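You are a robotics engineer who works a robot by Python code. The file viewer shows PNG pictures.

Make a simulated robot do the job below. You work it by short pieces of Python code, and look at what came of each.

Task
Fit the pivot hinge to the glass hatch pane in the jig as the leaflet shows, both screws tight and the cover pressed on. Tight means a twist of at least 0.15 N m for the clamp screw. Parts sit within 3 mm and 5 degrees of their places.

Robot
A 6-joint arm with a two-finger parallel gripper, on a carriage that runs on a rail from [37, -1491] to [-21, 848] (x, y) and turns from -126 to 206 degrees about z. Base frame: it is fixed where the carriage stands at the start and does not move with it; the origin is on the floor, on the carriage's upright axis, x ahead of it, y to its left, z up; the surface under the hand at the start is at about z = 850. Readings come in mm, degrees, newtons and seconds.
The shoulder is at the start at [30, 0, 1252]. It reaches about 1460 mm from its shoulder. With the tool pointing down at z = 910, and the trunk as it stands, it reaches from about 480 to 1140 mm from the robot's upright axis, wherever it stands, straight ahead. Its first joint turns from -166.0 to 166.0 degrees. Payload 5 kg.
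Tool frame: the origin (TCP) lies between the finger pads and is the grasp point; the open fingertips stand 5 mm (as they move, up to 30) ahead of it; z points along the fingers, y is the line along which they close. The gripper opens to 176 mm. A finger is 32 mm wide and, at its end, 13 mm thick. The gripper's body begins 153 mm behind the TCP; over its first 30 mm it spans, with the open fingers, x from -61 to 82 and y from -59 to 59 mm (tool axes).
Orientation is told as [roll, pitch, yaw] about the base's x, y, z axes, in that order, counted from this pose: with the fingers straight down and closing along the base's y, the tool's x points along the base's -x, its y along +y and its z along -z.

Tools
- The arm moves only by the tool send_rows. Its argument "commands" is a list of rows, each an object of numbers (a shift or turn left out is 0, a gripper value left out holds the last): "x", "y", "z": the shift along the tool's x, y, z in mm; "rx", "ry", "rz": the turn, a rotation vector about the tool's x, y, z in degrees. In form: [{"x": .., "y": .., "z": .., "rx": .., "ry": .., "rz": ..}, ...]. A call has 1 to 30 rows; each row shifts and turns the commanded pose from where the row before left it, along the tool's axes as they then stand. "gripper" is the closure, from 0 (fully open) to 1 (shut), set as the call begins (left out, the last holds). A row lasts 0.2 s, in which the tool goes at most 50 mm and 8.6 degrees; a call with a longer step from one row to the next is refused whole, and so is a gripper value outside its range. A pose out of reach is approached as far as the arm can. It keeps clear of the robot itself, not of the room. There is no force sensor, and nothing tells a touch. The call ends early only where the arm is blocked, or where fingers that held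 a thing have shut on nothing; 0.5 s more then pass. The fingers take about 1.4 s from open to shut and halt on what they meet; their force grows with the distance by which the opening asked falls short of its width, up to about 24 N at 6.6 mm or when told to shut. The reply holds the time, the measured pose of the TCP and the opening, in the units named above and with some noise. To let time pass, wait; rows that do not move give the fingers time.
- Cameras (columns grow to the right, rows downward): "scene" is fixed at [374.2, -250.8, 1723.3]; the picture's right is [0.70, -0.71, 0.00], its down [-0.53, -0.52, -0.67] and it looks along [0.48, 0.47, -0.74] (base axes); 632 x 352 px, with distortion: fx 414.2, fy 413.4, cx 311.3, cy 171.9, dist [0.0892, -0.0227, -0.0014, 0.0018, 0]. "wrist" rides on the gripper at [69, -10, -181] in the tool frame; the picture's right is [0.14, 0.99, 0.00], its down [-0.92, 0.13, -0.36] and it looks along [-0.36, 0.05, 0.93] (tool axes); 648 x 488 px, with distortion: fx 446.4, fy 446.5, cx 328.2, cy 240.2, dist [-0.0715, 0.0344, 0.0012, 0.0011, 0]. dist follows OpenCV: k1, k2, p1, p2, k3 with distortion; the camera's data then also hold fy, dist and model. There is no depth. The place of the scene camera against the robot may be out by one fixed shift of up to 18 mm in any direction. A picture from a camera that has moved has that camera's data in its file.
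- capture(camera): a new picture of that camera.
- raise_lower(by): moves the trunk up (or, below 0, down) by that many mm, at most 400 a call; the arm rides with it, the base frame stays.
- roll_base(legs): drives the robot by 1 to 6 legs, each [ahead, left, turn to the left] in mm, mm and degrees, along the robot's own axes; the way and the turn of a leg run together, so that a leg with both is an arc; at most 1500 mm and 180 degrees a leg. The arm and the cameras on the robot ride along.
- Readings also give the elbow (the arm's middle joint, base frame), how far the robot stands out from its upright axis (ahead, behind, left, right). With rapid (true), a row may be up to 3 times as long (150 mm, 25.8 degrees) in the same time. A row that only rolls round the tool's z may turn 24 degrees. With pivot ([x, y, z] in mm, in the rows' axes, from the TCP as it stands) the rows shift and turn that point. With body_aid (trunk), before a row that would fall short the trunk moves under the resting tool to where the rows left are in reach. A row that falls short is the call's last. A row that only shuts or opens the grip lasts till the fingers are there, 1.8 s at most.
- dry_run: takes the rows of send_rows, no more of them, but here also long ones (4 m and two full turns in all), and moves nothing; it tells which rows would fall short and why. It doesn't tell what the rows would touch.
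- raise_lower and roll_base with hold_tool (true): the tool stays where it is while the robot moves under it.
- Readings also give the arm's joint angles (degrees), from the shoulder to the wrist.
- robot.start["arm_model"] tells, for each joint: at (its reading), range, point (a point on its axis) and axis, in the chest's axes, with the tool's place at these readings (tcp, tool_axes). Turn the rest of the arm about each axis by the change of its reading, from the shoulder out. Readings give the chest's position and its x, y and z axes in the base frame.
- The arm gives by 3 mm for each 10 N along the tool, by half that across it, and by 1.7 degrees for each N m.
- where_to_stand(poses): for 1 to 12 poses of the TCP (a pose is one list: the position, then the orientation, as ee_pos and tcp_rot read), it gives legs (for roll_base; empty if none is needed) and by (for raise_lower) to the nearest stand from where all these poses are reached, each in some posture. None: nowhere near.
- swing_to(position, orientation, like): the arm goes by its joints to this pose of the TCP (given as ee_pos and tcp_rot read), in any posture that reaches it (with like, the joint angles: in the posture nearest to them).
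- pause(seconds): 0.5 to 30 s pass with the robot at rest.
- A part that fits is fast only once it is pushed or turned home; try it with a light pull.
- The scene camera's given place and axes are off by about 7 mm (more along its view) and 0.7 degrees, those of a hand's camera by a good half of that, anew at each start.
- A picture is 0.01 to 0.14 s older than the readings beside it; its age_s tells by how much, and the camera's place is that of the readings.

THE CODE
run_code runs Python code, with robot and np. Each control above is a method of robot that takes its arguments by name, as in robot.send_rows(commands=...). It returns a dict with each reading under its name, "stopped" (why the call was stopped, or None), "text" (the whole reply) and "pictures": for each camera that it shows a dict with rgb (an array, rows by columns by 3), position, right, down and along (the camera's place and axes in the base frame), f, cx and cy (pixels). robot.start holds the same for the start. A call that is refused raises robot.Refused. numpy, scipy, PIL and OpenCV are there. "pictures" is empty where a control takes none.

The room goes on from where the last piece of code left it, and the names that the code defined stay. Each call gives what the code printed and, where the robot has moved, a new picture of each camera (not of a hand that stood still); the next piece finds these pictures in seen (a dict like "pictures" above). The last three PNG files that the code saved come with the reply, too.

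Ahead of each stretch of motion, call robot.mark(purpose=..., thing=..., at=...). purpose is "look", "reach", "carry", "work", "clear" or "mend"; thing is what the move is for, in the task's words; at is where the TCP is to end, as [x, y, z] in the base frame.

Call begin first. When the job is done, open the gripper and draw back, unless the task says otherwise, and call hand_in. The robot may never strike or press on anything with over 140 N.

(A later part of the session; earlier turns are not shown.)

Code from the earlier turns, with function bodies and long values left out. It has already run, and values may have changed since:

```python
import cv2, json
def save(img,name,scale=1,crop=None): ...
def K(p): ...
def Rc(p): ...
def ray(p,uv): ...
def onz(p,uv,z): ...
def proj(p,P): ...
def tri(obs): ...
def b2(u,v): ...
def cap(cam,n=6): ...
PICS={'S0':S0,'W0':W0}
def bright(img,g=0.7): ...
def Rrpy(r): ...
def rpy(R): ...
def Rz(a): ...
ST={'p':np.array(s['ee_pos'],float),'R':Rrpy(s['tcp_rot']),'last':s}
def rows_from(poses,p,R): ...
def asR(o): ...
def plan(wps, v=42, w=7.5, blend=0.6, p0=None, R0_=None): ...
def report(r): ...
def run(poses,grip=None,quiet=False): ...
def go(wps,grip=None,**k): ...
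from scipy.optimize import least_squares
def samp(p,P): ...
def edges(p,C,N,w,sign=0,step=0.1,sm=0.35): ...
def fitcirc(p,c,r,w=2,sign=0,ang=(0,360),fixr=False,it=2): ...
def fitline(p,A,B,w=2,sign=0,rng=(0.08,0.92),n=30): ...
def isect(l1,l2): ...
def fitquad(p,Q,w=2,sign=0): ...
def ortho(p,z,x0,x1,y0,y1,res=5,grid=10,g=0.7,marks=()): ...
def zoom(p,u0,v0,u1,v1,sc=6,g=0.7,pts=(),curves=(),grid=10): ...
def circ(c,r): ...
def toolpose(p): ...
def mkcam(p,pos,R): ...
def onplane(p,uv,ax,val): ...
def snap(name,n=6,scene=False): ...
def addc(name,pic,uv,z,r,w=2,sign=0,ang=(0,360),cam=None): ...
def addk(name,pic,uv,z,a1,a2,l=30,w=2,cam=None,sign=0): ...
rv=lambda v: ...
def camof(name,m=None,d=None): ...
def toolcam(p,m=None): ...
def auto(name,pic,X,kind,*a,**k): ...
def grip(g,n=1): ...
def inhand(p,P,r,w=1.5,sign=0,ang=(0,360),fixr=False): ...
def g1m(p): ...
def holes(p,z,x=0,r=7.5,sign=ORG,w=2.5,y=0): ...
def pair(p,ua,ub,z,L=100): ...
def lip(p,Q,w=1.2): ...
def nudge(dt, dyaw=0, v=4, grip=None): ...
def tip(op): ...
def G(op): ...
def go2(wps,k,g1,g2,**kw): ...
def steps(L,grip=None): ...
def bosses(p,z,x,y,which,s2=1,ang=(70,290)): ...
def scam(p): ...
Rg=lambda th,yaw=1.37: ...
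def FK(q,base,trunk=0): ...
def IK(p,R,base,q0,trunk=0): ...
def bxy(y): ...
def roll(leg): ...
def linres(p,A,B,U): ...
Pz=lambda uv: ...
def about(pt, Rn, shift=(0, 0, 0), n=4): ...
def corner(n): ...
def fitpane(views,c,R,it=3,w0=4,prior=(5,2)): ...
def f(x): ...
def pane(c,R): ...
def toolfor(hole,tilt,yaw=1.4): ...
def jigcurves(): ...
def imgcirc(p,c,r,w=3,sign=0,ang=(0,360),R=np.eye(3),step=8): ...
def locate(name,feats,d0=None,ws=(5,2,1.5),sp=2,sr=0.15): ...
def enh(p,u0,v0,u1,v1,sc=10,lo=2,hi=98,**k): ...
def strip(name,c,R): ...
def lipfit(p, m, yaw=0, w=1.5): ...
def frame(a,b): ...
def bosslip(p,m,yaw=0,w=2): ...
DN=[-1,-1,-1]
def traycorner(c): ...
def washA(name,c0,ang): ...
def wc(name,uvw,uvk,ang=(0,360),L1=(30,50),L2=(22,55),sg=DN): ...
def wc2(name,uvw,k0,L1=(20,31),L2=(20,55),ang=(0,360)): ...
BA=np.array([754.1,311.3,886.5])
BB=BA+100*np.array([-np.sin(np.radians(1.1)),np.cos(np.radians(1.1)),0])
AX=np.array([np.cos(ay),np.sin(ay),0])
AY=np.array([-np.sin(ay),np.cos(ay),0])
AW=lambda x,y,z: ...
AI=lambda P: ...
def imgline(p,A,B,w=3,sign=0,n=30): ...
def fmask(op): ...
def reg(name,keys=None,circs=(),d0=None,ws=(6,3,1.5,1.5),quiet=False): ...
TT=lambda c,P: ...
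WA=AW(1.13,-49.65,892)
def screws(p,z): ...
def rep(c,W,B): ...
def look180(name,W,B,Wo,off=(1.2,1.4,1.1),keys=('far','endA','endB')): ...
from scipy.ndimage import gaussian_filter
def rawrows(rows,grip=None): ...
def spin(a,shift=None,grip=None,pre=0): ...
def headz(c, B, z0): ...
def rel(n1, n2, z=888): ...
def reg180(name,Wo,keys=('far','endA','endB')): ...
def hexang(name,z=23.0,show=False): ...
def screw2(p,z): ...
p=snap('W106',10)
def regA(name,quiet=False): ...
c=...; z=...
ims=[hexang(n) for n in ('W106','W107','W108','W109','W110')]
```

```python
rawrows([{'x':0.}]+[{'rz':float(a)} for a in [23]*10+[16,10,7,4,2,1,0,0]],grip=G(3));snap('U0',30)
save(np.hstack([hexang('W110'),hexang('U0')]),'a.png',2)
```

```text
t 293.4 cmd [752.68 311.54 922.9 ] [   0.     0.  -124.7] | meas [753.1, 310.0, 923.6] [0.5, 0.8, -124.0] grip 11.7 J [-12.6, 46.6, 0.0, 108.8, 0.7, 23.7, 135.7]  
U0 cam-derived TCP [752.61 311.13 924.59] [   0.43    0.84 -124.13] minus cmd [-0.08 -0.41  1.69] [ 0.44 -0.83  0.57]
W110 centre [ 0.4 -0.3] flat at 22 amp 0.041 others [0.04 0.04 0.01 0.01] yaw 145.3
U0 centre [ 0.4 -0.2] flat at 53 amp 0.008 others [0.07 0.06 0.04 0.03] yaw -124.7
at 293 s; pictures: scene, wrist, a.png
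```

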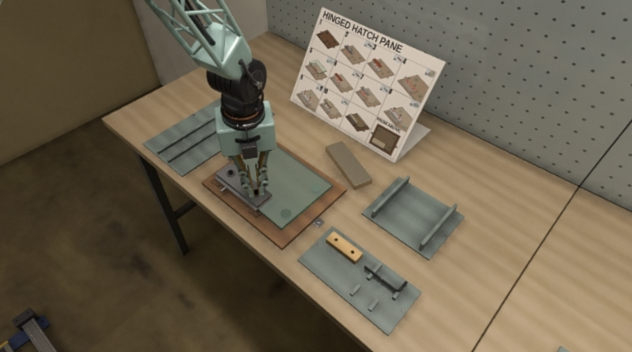

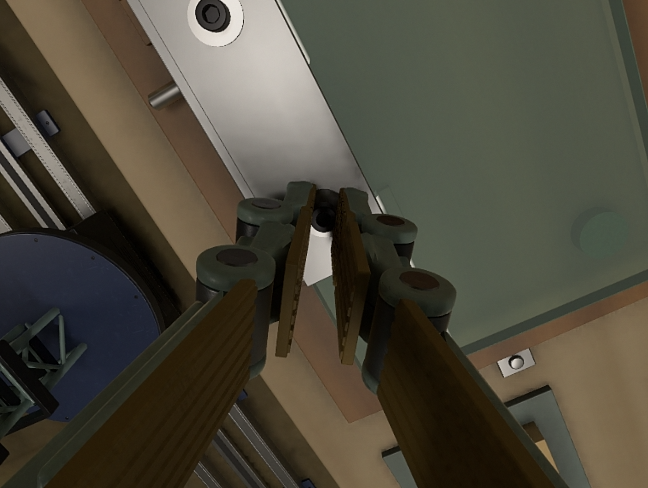

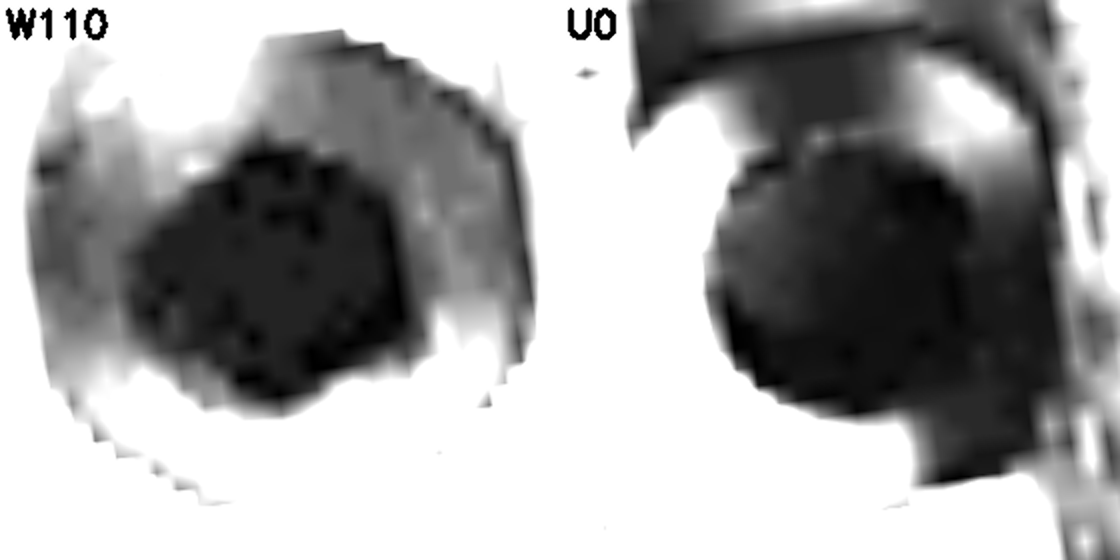

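```python
r=rawrows([{'rz':a} for a in (1.5,2.0,2.0,1.0,0.5,0,0,0)]);snap('U1',16)
if r['grip_width']>=12.0:
    grip(G(26),2);snap('U2',24);rel('U1','U2')
    save(np.hstack([hexang('U0'),hexang('U1'),hexang('U2')]),'a.png',2)
```

```text
t 295.0 cmd [752.68 311.54 922.9 ] [   0.     0.  -131.7] | meas [753.3, 310.2, 923.7] [0.1, 0.1, -131.3] grip 11.7 J [-12.7, 46.7, 0.0, 108.3, 0.0, 24.8, 143.7]  
U1 cam-derived TCP [753.07 309.62 923.77] [   0.24    0.06 -131.32] minus cmd [ 0.39 -1.92  0.87] [-0.11 -0.22  0.38]
at 295 s; pictures: scene, wrist
```

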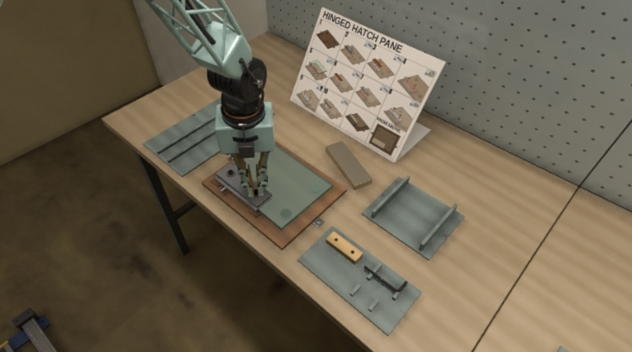

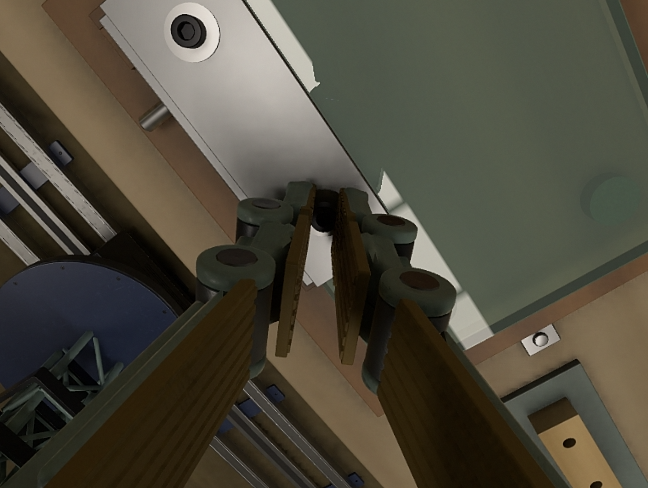

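```python
r=rawrows([{'rz':a} for a in (3.,4.,4.,2.5,1.0,0.5,0,0,0)]);snap('U2',16)
def opchg(n0,n1):
    out=[]
    for box in ((195,245,275,290),(378,268,460,310)):
        a,b=[cv2.cvtColor(PICS[n]['rgb'],cv2.COLOR_RGB2GRAY).astype(np.float32) for n in (n0,n1)]
        cen=[]
        for n in (n0,n1):
            s=PICS[n]['rgb'][box[1]:box[3],box[0]:box[2]].astype(float);m=gaussian_filter(s[...,0]-s[...,1],0.8)>1;k,lab,st,ce=cv2.connectedComponentsWithStats(m.astype(np.uint8));j=[i for i in range(1,k) if 250<st[i,4]<700 and st[i,2]>28][0];cen.append(ce[j,0])
        out.append(cen[1]-cen[0])
    return round((out[1]-out[0])/3.0,2)
for n in ('U0','U1','U2','T16','T13','W93'):
    try: print(n,opchg('W104',n),PICS[n]['grip'])
    except Exception as e: print(n,e)
```

```text
t 296.9 cmd [752.68 311.54 922.9 ] [   0.     0.  -146.7] | meas [753.3, 310.2, 923.6] [-0.2, 0.2, -146.1] grip 12.5 J [-12.6, 46.7, 0.0, 108.3, 0.5, 24.8, 157.9]  
U2 cam-derived TCP [752.29 309.16 924.54] [  -0.14    0.2  -146.11] minus cmd [-0.4  -2.38  1.64] [ 0.22 -0.09  0.59]
U0 list index out of range
U1 list index out of range
U2 list index out of range
T16 list index out of range
T13 list index out of range
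W93 list index out of range
at 297 s; pictures: scene, wrist
```

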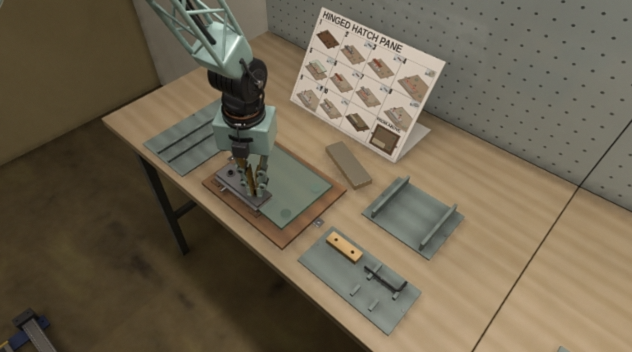

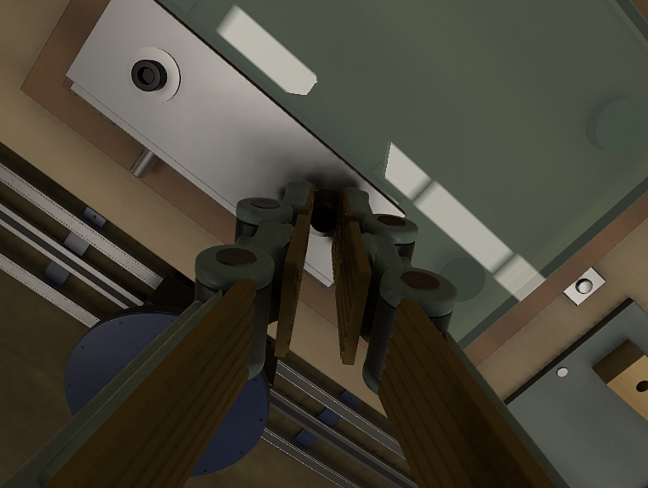

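```python
robot.mark(purpose='clear',thing='second screw',at=[754.0,311.0,945.0])
grip(G(26),2);snap('U3',24,True);rel('U2','U3')
save(np.hstack([hexang('U1'),hexang('U2'),hexang('U3')]),'a.png',2)
S=scam(PICS['SU3']);save(zoom(S,310,130,390,200,12,0.8),'b.png')
for n,q in PICS.items():
    if n[0]=='W' and 'cmd' in q:
        try:
            u=proj(camof(n),np.array([[963,154,868],[1014,136,868],[1070,294,868],[1020,312,868.]]));ok=((u[:,0]>0)&(u[:,0]<648)&(u[:,1]>0)&(u[:,1]<488))
            if ok.sum()>=2: print(n,q['cmd'][0],rpy(q['cmd'][1]),u.round().tolist())
        except Exception as e: pass
```

```text
t 297.9 cmd [752.68 311.54 922.9 ] [   0.     0.  -146.7] | meas [753.3, 310.2, 923.6] [-0.2, 0.2, -146.1] grip 26.4 J [-12.6, 46.7, 0.0, 108.3, 0.5, 24.8, 157.9]  
U3 cam-derived TCP [752.21 309.14 924.53] [  -0.13    0.2  -146.11] minus cmd [-0.47 -2.4   1.63] [ 0.22 -0.1   0.59]
hand moved (tool axes) mm [-0.01  0.04 -0.04] deg [0.   0.01 0.01] n 150 res 0.09 twist about 0.01 N m
U1 centre [ 0.3 -0.3] flat at 17 amp 0.027 others [0.08 0.06 0.02 0.03] yaw -131.7
U2 centre [-2.  -1.5] flat at 59 amp 0.048 others [0.09 0.03 0.01 0.01] yaw -146.7
U3 centre [ 0.4 -0.3] flat at 24 amp 0.030 others [0.02 0.02 0.04 0.  ] yaw -146.7
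W2 [ 785.  410. 1080.] [ 0.  0. 42.] [[-41.0, 54.0], [-93.0, 78.0], [19.0, 250.0], [65.0, 232.0]]
W16 [753.52 336.13 935.  ] [0.   0.   1.26] [[29.0, 434.0], [11.0, 481.0], [211.0, 554.0], [238.0, 515.0]]
W32 [999.3 159.4 911.5] [0.   0.   1.37] [[323.0, 133.0], [273.0, 226.0], [528.0, 355.0], [586.0, 284.0]]
W33 [1000.26  119.41  911.5 ] [0.   0.   1.37] [[403.0, 144.0], [349.0, 234.0], [587.0, 360.0], [648.0, 292.0]]
W34 [999.5 142.  911.5] [  0.     0.   -88.63] [[258.0, 174.0], [351.0, 223.0], [550.0, -105.0], [446.0, -183.0]]
W35 [1000.6    96.01  911.  ] [  0.     0.   -88.63] [[266.0, 82.0], [365.0, 138.0], [592.0, -251.0], [481.0, -358.0]]
W36 [998.6  102.01 985.  ] [  0.     0.   -88.63] [[285.0, 89.0], [359.0, 131.0], [513.0, -135.0], [433.0, -197.0]]
W38 [1008. -208.  938.] [87.   0.   1.5] [[287.0, 91.0], [280.0, 137.0], [291.0, 163.0], [297.0, 129.0]]
W39 [1003.8 -113.5  931.2] [87.   0.   1.5] [[278.0, 98.0], [269.0, 153.0], [285.0, 178.0], [291.0, 139.0]]
W40 [1003.61 -106.27  935.28] [75.   0.   1.5] [[334.0, 105.0], [321.0, 160.0], [347.0, 188.0], [356.0, 149.0]]
W41 [1003.61 -103.27  960.28] [75.   0.   1.5] [[309.0, 101.0], [296.0, 155.0], [329.0, 184.0], [338.0, 145.0]]
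W42 [985.29 246.37 990.28] [75.   0.   1.1] [[-167.0, 153.0], [-211.0, 342.0], [145.0, 293.0], [163.0, 213.0]]
W47 [828.57 208.67 906.26] [72.  0.  1.] [[161.0, 540.0], [133.0, 658.0], [268.0, 478.0], [283.0, 415.0]]
W48 [834.07 154.67 906.26] [72.  0.  1.] [[220.0, 438.0], [198.0, 531.0], [292.0, 425.0], [306.0, 369.0]]
W49 [ 830.  350. 1020.] [22.  0.  2.] [[-69.0, 335.0], [-92.0, 401.0], [153.0, 430.0], [177.0, 381.0]]
W61 [753.64 335.9  940.  ] [0.   0.   0.98] [[35.0, 430.0], [17.0, 476.0], [215.0, 548.0], [241.0, 510.0]]
W99 [800.7  27.8 908. ] [ 0.   0.  61.3] [[161.0, 462.0], [82.0, 462.0], [130.0, 615.0], [195.0, 614.0]]
W100 [801.19  27.65 901.8 ] [ 0.   0.  61.3] [[162.0, 468.0], [82.0, 467.0], [130.0, 622.0], [196.0, 622.0]]
W101 [801.19  27.65 901.8 ] [ 0.   0.  61.3] [[163.0, 468.0], [82.0, 467.0], [131.0, 622.0], [197.0, 622.0]]
at 298 s; pictures: scene, wrist, a.png, b.png
```

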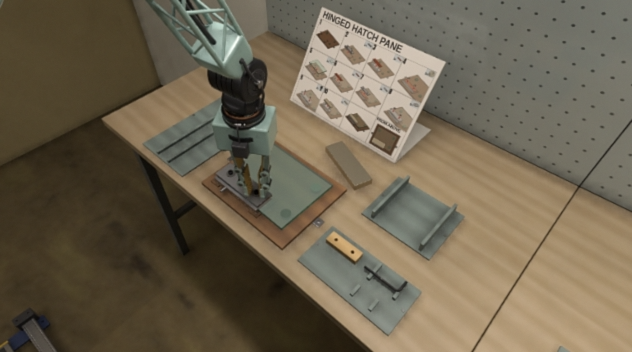

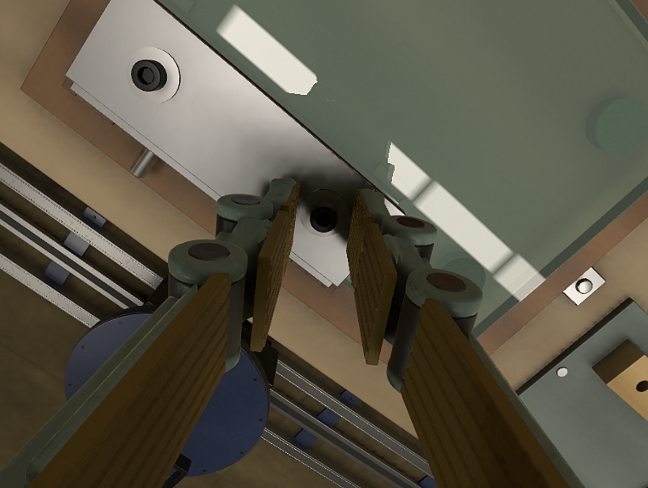

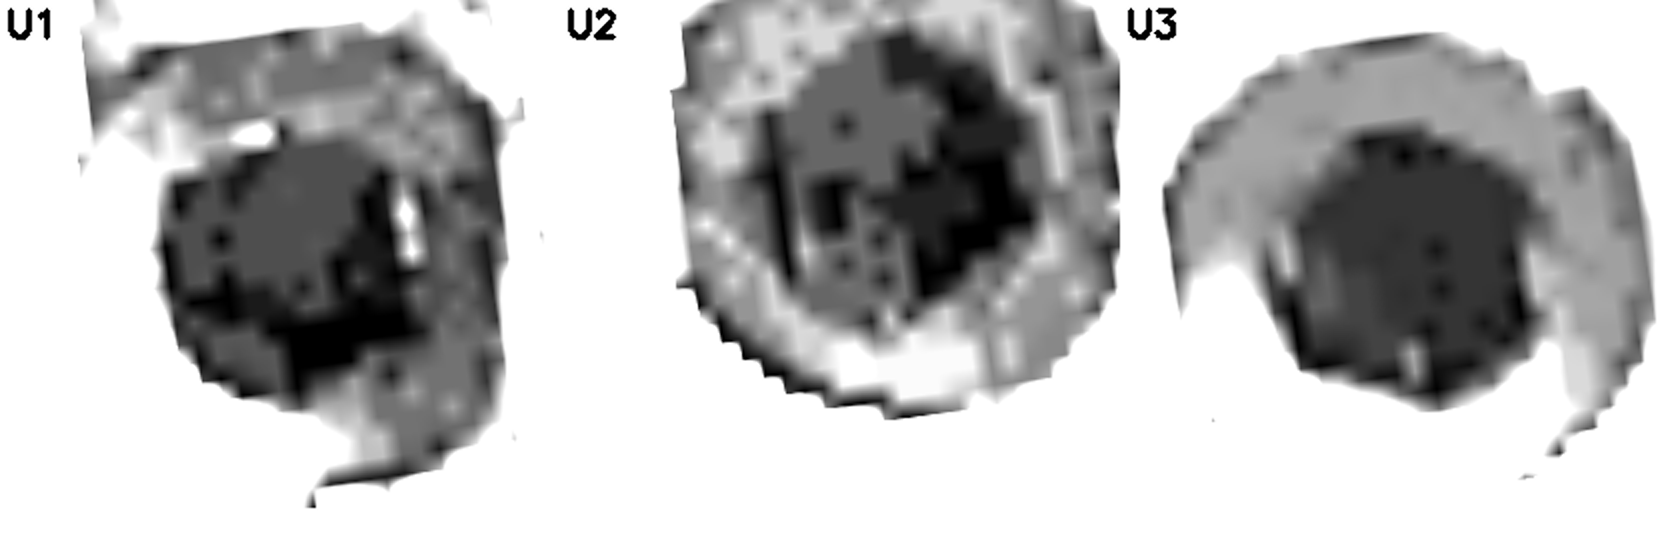

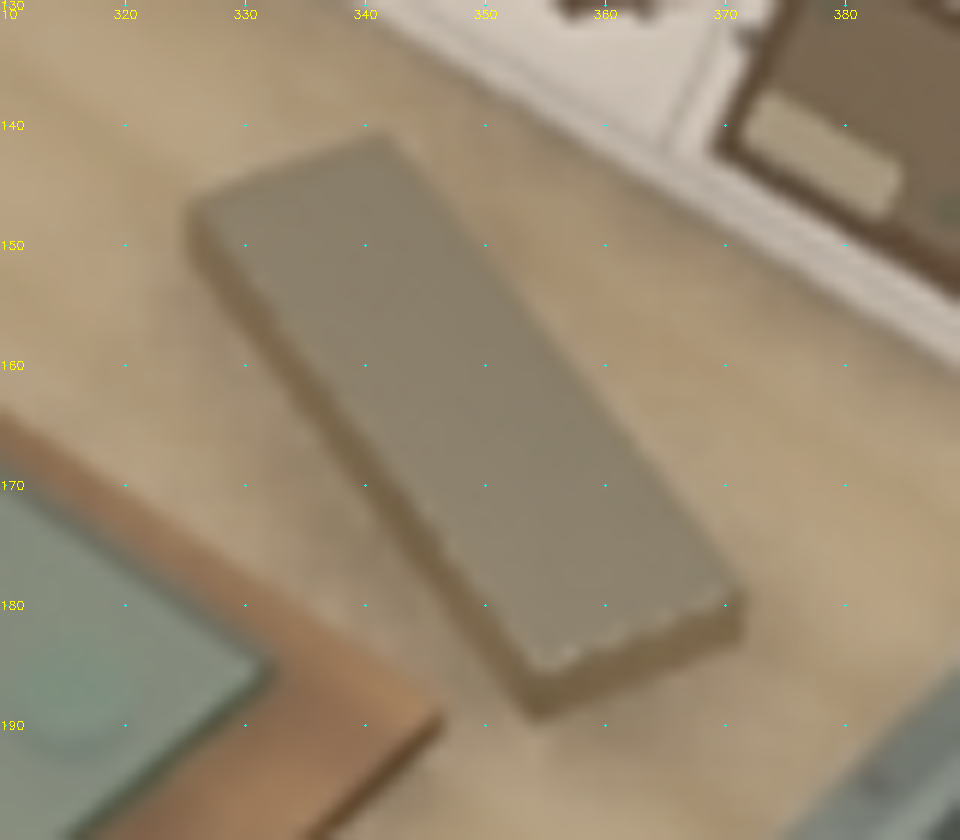

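```python
robot.mark(purpose='work',thing='second screw',at=[754.0,311.0,924.0])
rawrows([{'rz':-10.}]);snap('U4',24)
grip(G(3));snap('U5',12)
rawrows([{'rz':a} for a in (1.5,1.5,1.5,1.0,0.5,0,0,0)]);snap('U6',12)
grip(G(26),2);snap('U7',24)
rel('U5','U6');rel('U6','U7')
save(np.hstack([hexang('U3'),hexang('U4'),hexang('U7')]),'a.png',2)
```

```text
t 298.6 cmd [752.68 311.54 922.9 ] [   0.     0.  -136.7] | meas [753.0, 309.8, 923.6] [-0.1, 0.2, -136.2] grip 26.4 J [-12.6, 46.7, 0.0, 108.3, 0.6, 24.8, 147.9]  
U4 cam-derived TCP [751.01 310.39 924.11] [  -0.07    0.23 -136.28] minus cmd [-1.67 -1.15  1.21] [ 0.21 -0.12  0.42]
t 299.3 cmd [752.68 311.54 922.9 ] [   0.     0.  -136.7] | meas [753.0, 309.9, 923.4] [-0.1, 0.2, -136.2] grip 11.6 J [-12.6, 46.7, 0.0, 108.3, 0.6, 24.8, 147.9]  
U5 cam-derived TCP [751.09 310.37 923.92] [  -0.09    0.22 -136.24] minus cmd [-1.59 -1.17  1.02] [ 0.21 -0.1   0.46]
t 301.0 cmd [752.68 311.54 922.9 ] [   0.     0.  -142.7] | meas [752.9, 310.2, 923.5] [0.4, 0.4, -142.1] grip 12.0 J [-12.8, 46.6, 0.0, 108.5, -0.3, 24.3, 154.7]  
U6 cam-derived TCP [752.62 309.44 923.03] [   0.36    0.19 -142.05] minus cmd [-0.07 -2.1   0.13] [-0.17 -0.37  0.65]
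t 301.8 cmd [752.68 311.54 922.9 ] [   0.     0.  -142.7] | meas [752.2, 311.5, 924.4] [0.4, 0.4, -142.1] grip 26.0 J [-12.8, 46.6, 0.0, 108.6, -0.3, 24.3, 154.8]  
U7 cam-derived TCP [752.08 310.34 924.61] [   0.36    0.3  -142.06] minus cmd [-0.6  -1.2   1.71] [-0.11 -0.46  0.64]
hand moved (tool axes) mm [ 0.41 -0.75  0.64] deg [-0.55 -0.3   5.84] n 129 res 2.34 twist about 3.44 N m
hand moved (tool axes) mm [ 0.03 -1.31  0.09] deg [-0.1  -0.07 -0.05] n 150 res 0.34 twist about -0.03 N m
U3 centre [ 0.4 -0.3] flat at 24 amp 0.030 others [0.02 0.02 0.04 0.  ] yaw -146.7
U4 centre [-2.  -0.5] flat at 35 amp 0.136 others [0.15 0.12 0.02 0.05] yaw -136.7
U7 centre [0.7 0.8] flat at 11 amp 0.029 others [0.02 0.04 0.01 0.02] yaw -142.7
at 302 s; pictures: scene, wrist, a.png
```

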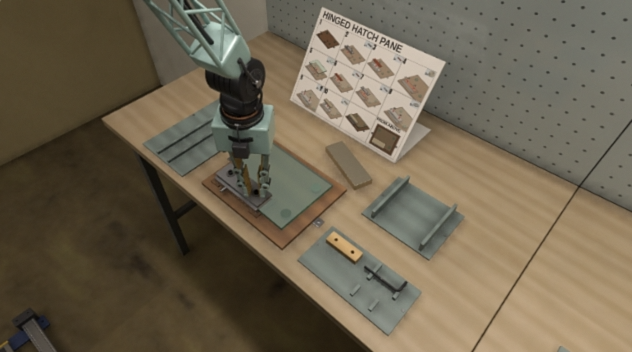

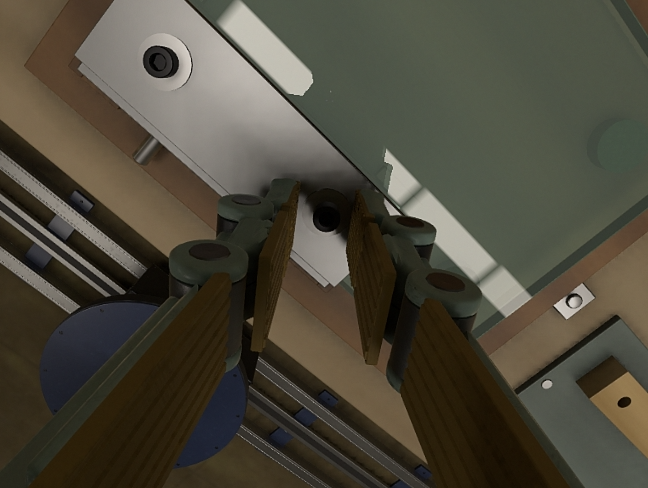

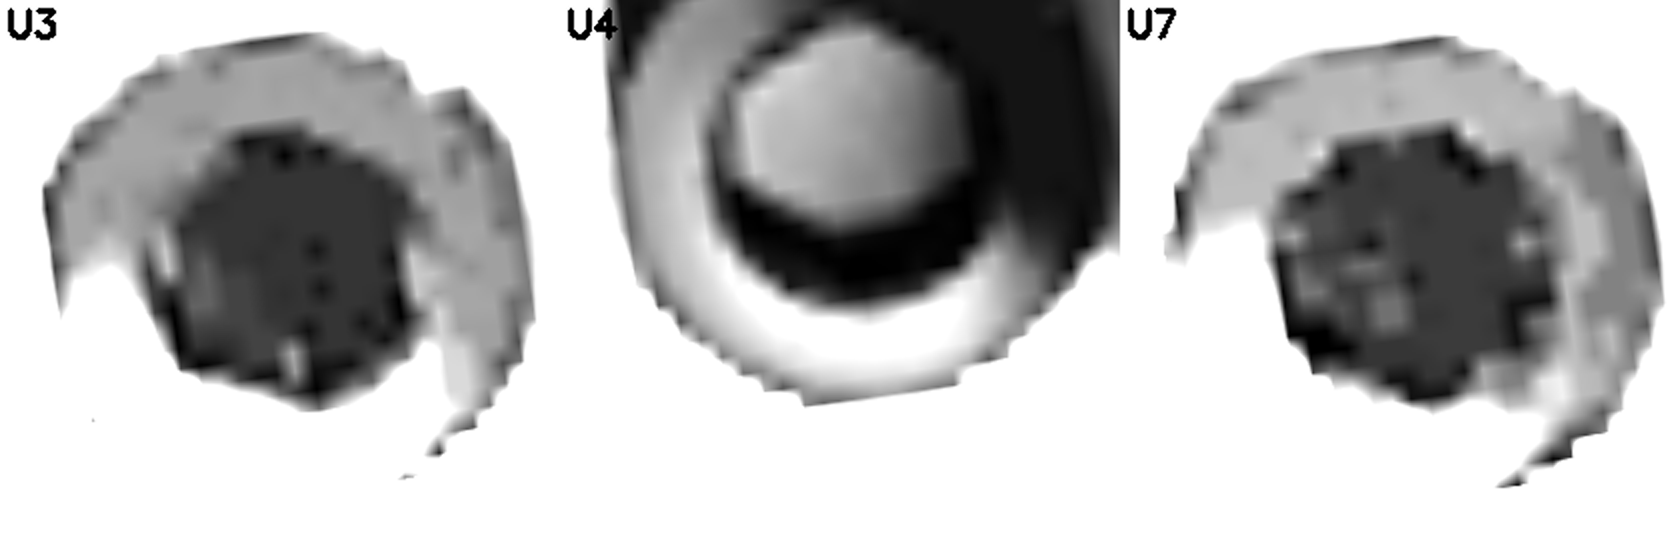

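```python
rawrows([{'rz':-6.}]);snap('U8',24)
def hexlit(name,c0=(0.4,-0.4,28.3)):
    tc=toolcam(PICS[name]);c=np.array(c0,float);ph=0.
    for it in range(4):
        Es=[];Ns=[]
        for k in (1,2,3,4):
            a=np.radians(30+60*k+ph);n=np.array([np.cos(a),np.sin(a),0]);t=np.array([-n[1],n[0],0]);P=c+3.1*n+np.linspace(-1.1,1.1,9)[:,None]*t
            E,m=edges(tc,P,np.tile(n,(9,1)),0.9,-1,sm=0.2);Es.append(E)
        f=lambda x:np.concatenate([(E[:,:2]-x[:2])@[np.cos(np.radians(30+60*k+x[2])),np.sin(np.radians(30+60*k+x[2]))]-x[3] for k,E in zip((1,2,3,4),Es)])
        o=least_squares(f,[c[0],c[1],ph,3.1],loss='soft_l1',f_scale=0.1);c[:2]=o.x[:2];ph=o.x[2]
    print(name,o.x,'res %.2f'%np.median(np.abs(o.fun)))
hexlit('U4');hexlit('U8',(0.6,0.4,28.3))
save(np.hstack([zoom(PICS[n],305,198,345,238,14,0.5) for n in ('U4','U8')]),'a.png')
save(np.vstack([zoom(PICS[n],280,182,375,215,10,0.45) for n in ('U5','U6','U2','T16')]),'b.png')
```

```text
t 302.4 cmd [752.68 311.54 922.9 ] [   0.     0.  -136.7] | meas [752.3, 311.3, 924.3] [0.3, 0.4, -136.3] grip 26.0 J [-12.8, 46.6, 0.0, 108.6, -0.2, 24.3, 148.9]  
U8 cam-derived TCP [751.53 312.1  923.28] [   0.3     0.31 -136.39] minus cmd [-1.16  0.56  0.38] [-0.   -0.44  0.31]
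U4 [ 0.54 -0.12 -3.24  2.84] res 0.05
U8 [-0.34  0.64 51.18  2.27] res 0.12
at 302 s; pictures: scene, wrist, a.png, b.png
```

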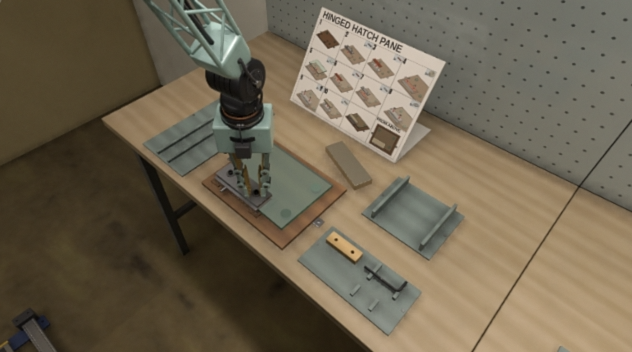

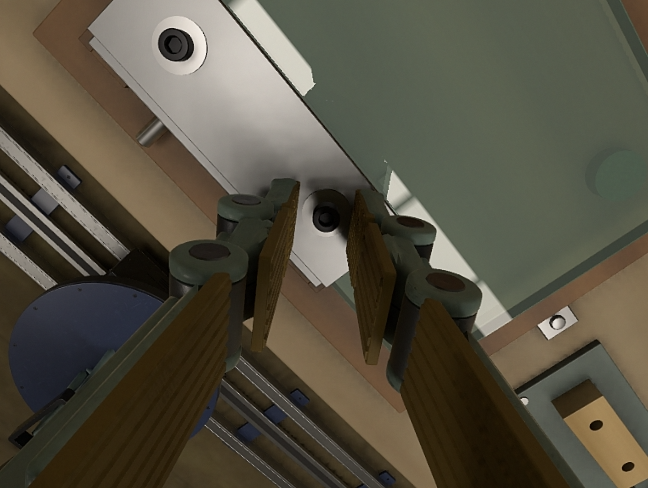

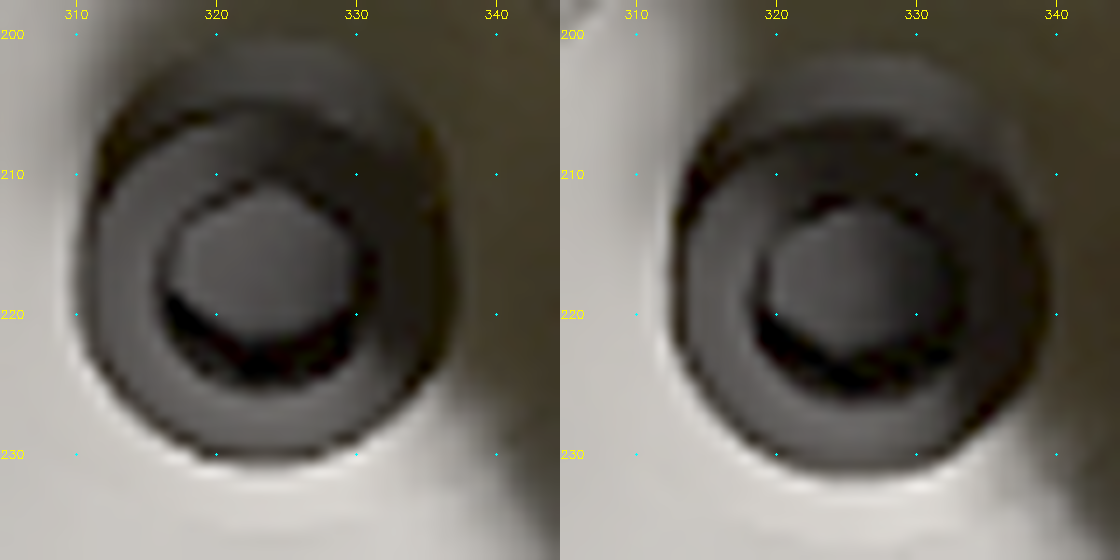

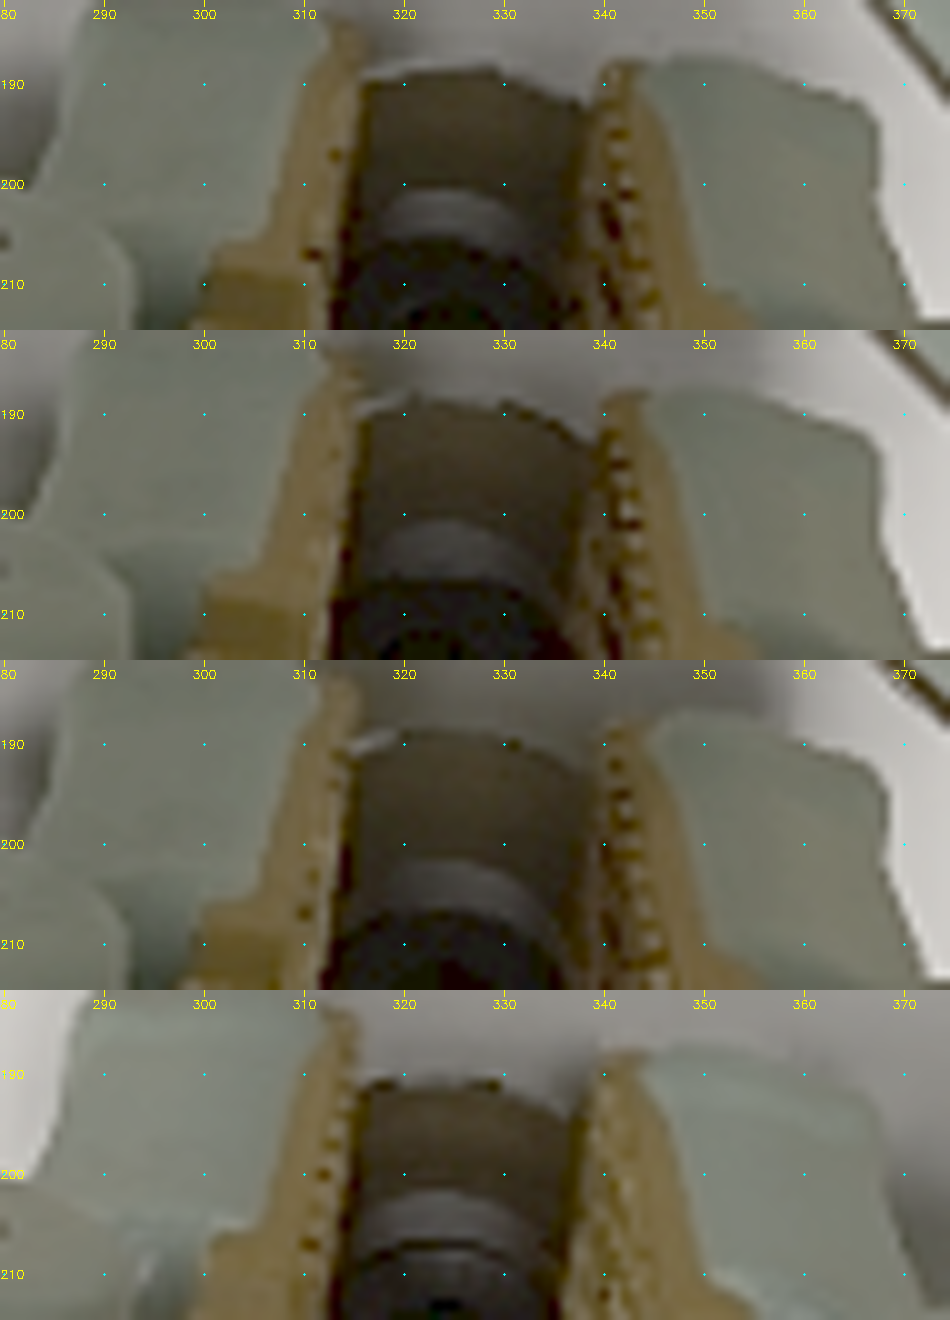

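```python
def patch(name,c,ph,g=np.arange(-4,4.01,0.1)):
    X,Y=np.meshgrid(-g,g,indexing='ij');a=np.radians(ph);P=np.stack([X*np.cos(a)-Y*np.sin(a),X*np.sin(a)+Y*np.cos(a),0*X],-1)
    I=np.log(samp(toolcam(PICS[name]),np.array(c)+P)@[0.3,0.59,0.11]+3);return I-gaussian_filter(I,10),np.hypot(X,Y),X,Y
def hexfit(name,c0):
    # model: bright hexagonal floor, dark wall
    best=[]
    for ph in np.arange(-16,16.1,1.):
        def sc(x):
            s=0
            for k in (2,3,4,5):
                a=np.radians(30+60*k+ph);n=np.array([np.cos(a),np.sin(a),0]);t=np.array([-n[1],n[0],0]);P=np.array([x[0],x[1],28.3])+(3.05-(x[2] if k==5 else 0))*n+np.linspace(-1.6,1.6,13)[:,None]*t
                I=np.sqrt(np.maximum(samp(toolcam(PICS[name]),P[:,None]+n*np.array([-0.25,0.25])[None,:,None])@[0.3,0.59,0.11],0)+1);s+=(I[:,0]-I[:,1]).mean()
            return -s
        o=minimize(sc,[c0[0],c0[1],0.5],method='Nelder-Mead',options={'xatol':0.01,'fatol':1e-3,'initial_simplex':np.array([c0[0],c0[1],0.5])+np.r_[np.zeros((1,3)),0.25*np.eye(3)]});best.append((-o.fun,ph,o.x))
    S_=np.array([b[0] for b in best]);i=S_.argmax();q=np.polyfit([b[1] for b in best],S_,2);print(name,'best',best[i],'parabola %.1f'%(-q[1]/2/q[0]))
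from scipy.optimize import minimize
hexfit('U4',(0.75,0.0));hexfit('U8',(0.4,1.2))
A0,rr,X_,Y_=patch('U4',(0.75,-0.1,28.3),0);mk=(rr<3.7)&(rr>2.3)&(Y_<1.8)
def f(x):
    B0=patch('U8',(x[0],x[1],28.3),x[2])[0];return (A0-x[3]*B0)[mk]
for s in (-6,0,6): print(least_squares(f,[0.4,1.1,s,1],diff_step=None,x_scale=[0.1,0.1,2,0.1]).x)
```

```text
U4 best (np.float64(6.54724254183129), np.float64(-10.0), array([0.63, 0.  , 0.91])) parabola -6.8
U8 best (np.float64(5.798680275724192), np.float64(-7.0), array([0.29, 1.11, 0.94])) parabola -6.5
[ 0.44  1.01 -1.39  0.92]
[ 0.44  1.01 -1.39  0.92]
[ 0.43  1.   -1.08  0.91]
at 302 s; pictures: none, as the robot has not moved
```

```python
Cc=np.array([[963,154,868],[1014,136,868],[1070,294,868],[1020,312,868.],[963,154,868]])
save(zoom(camof('W32'),0,0,648,488,2,0.7,curves=[Cc],grid=50),'a.png')
save(zoom(camof('W34'),0,0,648,488,2,0.7,curves=[Cc],grid=50),'b.png')
S=scam(PICS['SU3']);save(zoom(S,310,130,390,200,12,0.8,curves=[Cc,Cc*[1,1,0]+[0,0,850.4]]),'c.png')
```

```text
at 302 s; pictures: a.png, b.png, c.png
```

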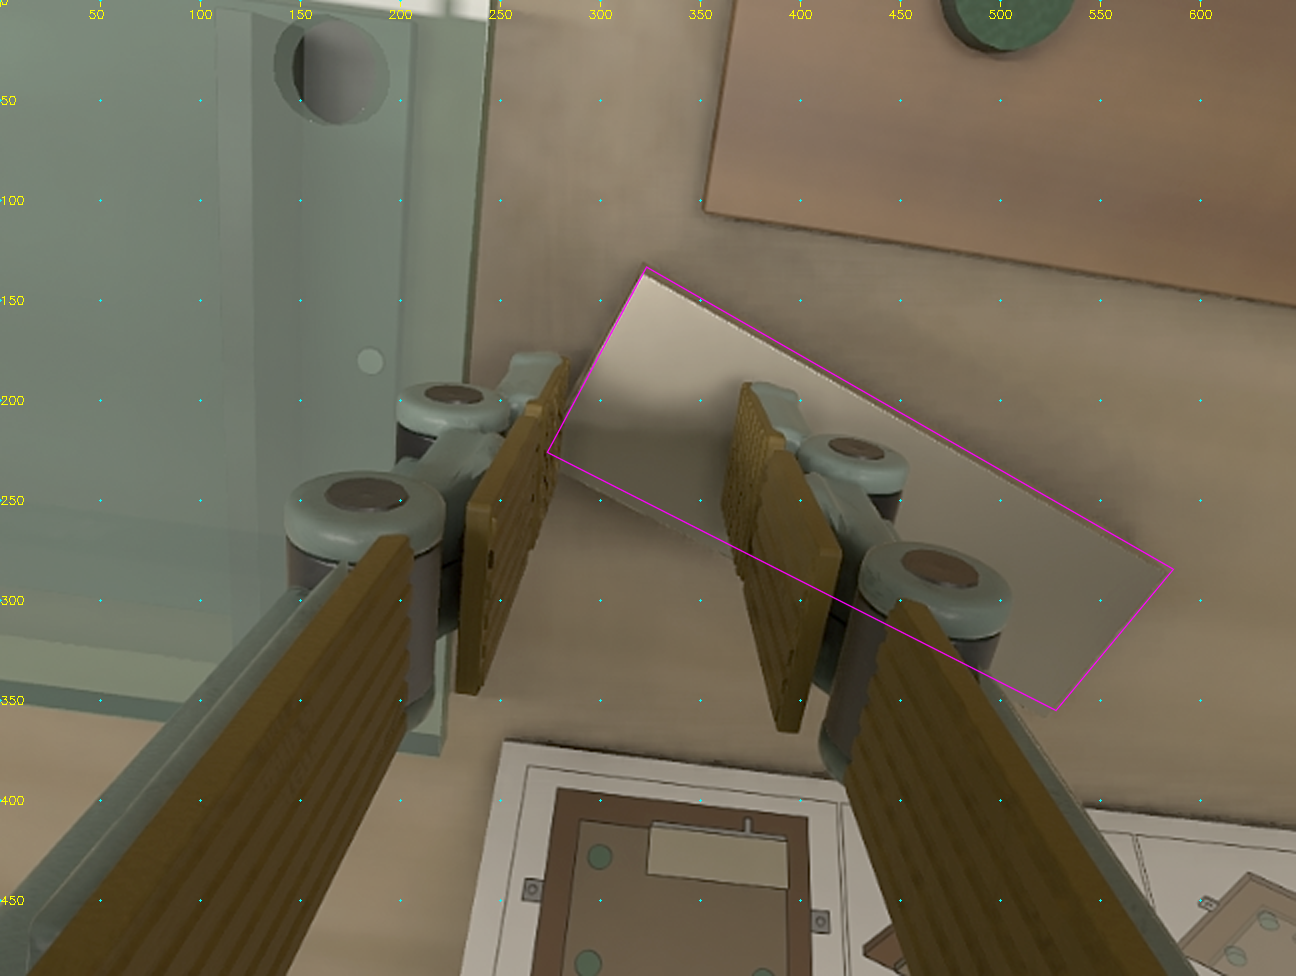

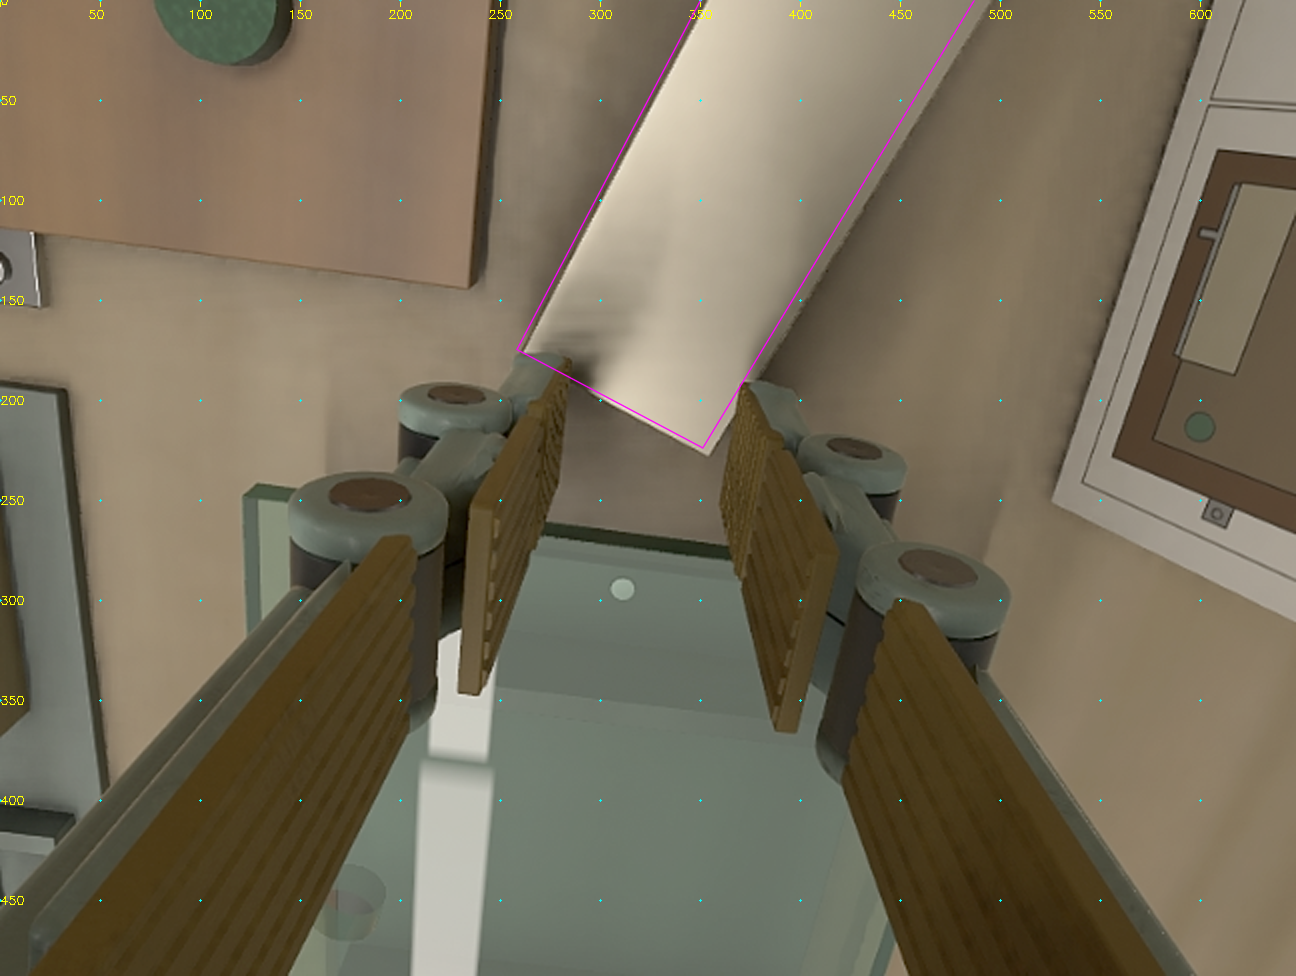

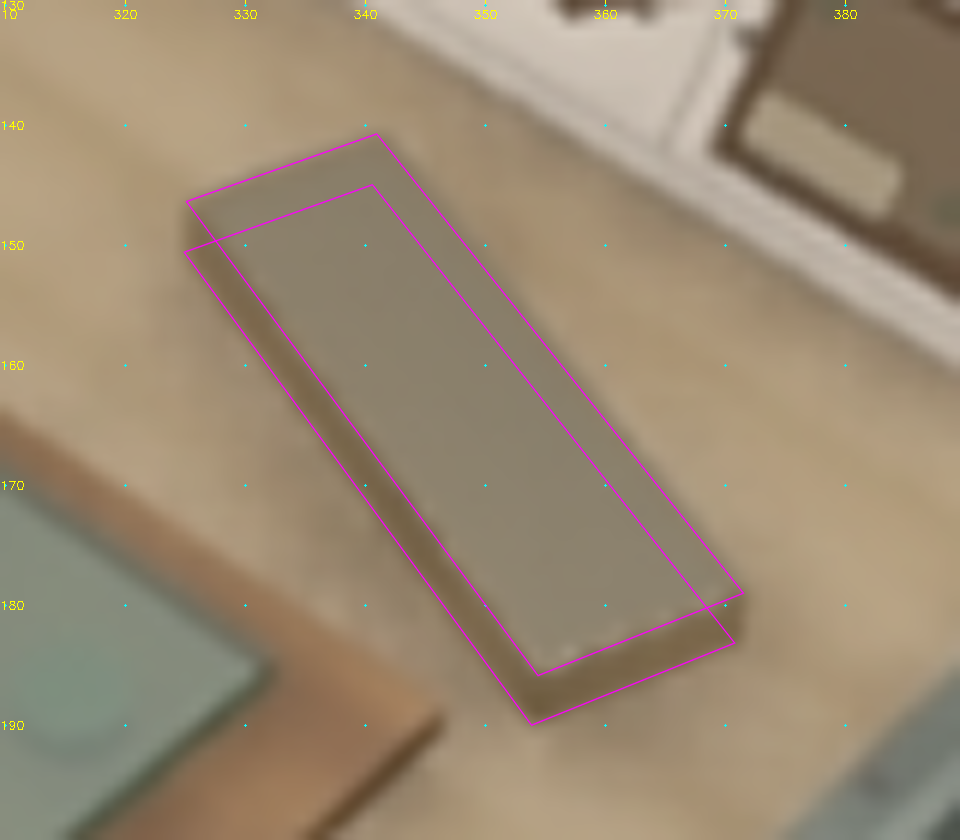

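```python
robot.mark(purpose='reach',thing='cover',at=[1018.0,224.0,887.0])
p0=ST['p'].copy()
P=plan([(p0+[0,0,20],None,10),([790,300,962],[0,0,-132],30),([1005,228,940],[0,0,-110.5],40),([1017,223.7,922],[0,0,-109.9],16),([1017,223.7,905],None,10)],w=8.4)
print(len(P));run(P,grip=G(78))
p=snap('W111',8,True);save(bright(p['rgb'],0.7),'a.png',2)
S=scam(PICS['SW111']);save(zoom(S,205,155,285,220,12,0.8,curves=[circ([*b[:2],900],6.5) for b in (BA,BB)]),'b.png')
```

```text
14
t 305.4 cmd [1017.   223.7  905. ] [   0.     0.  -109.9] | meas [1018.2, 225.6, 908.8] [-0.1, -0.1, -109.7] grip 78.1 J [-4.6, 63.6, 0.0, 65.3, -0.1, 51.3, 114.1]  
W111 cam-derived TCP [1017.54  224.56  907.29] [  -0.02   -0.16 -109.77] minus cmd [0.54 0.86 2.29] [-0.14  0.07  0.13]
at 305 s; pictures: scene, wrist, a.png, b.png
```

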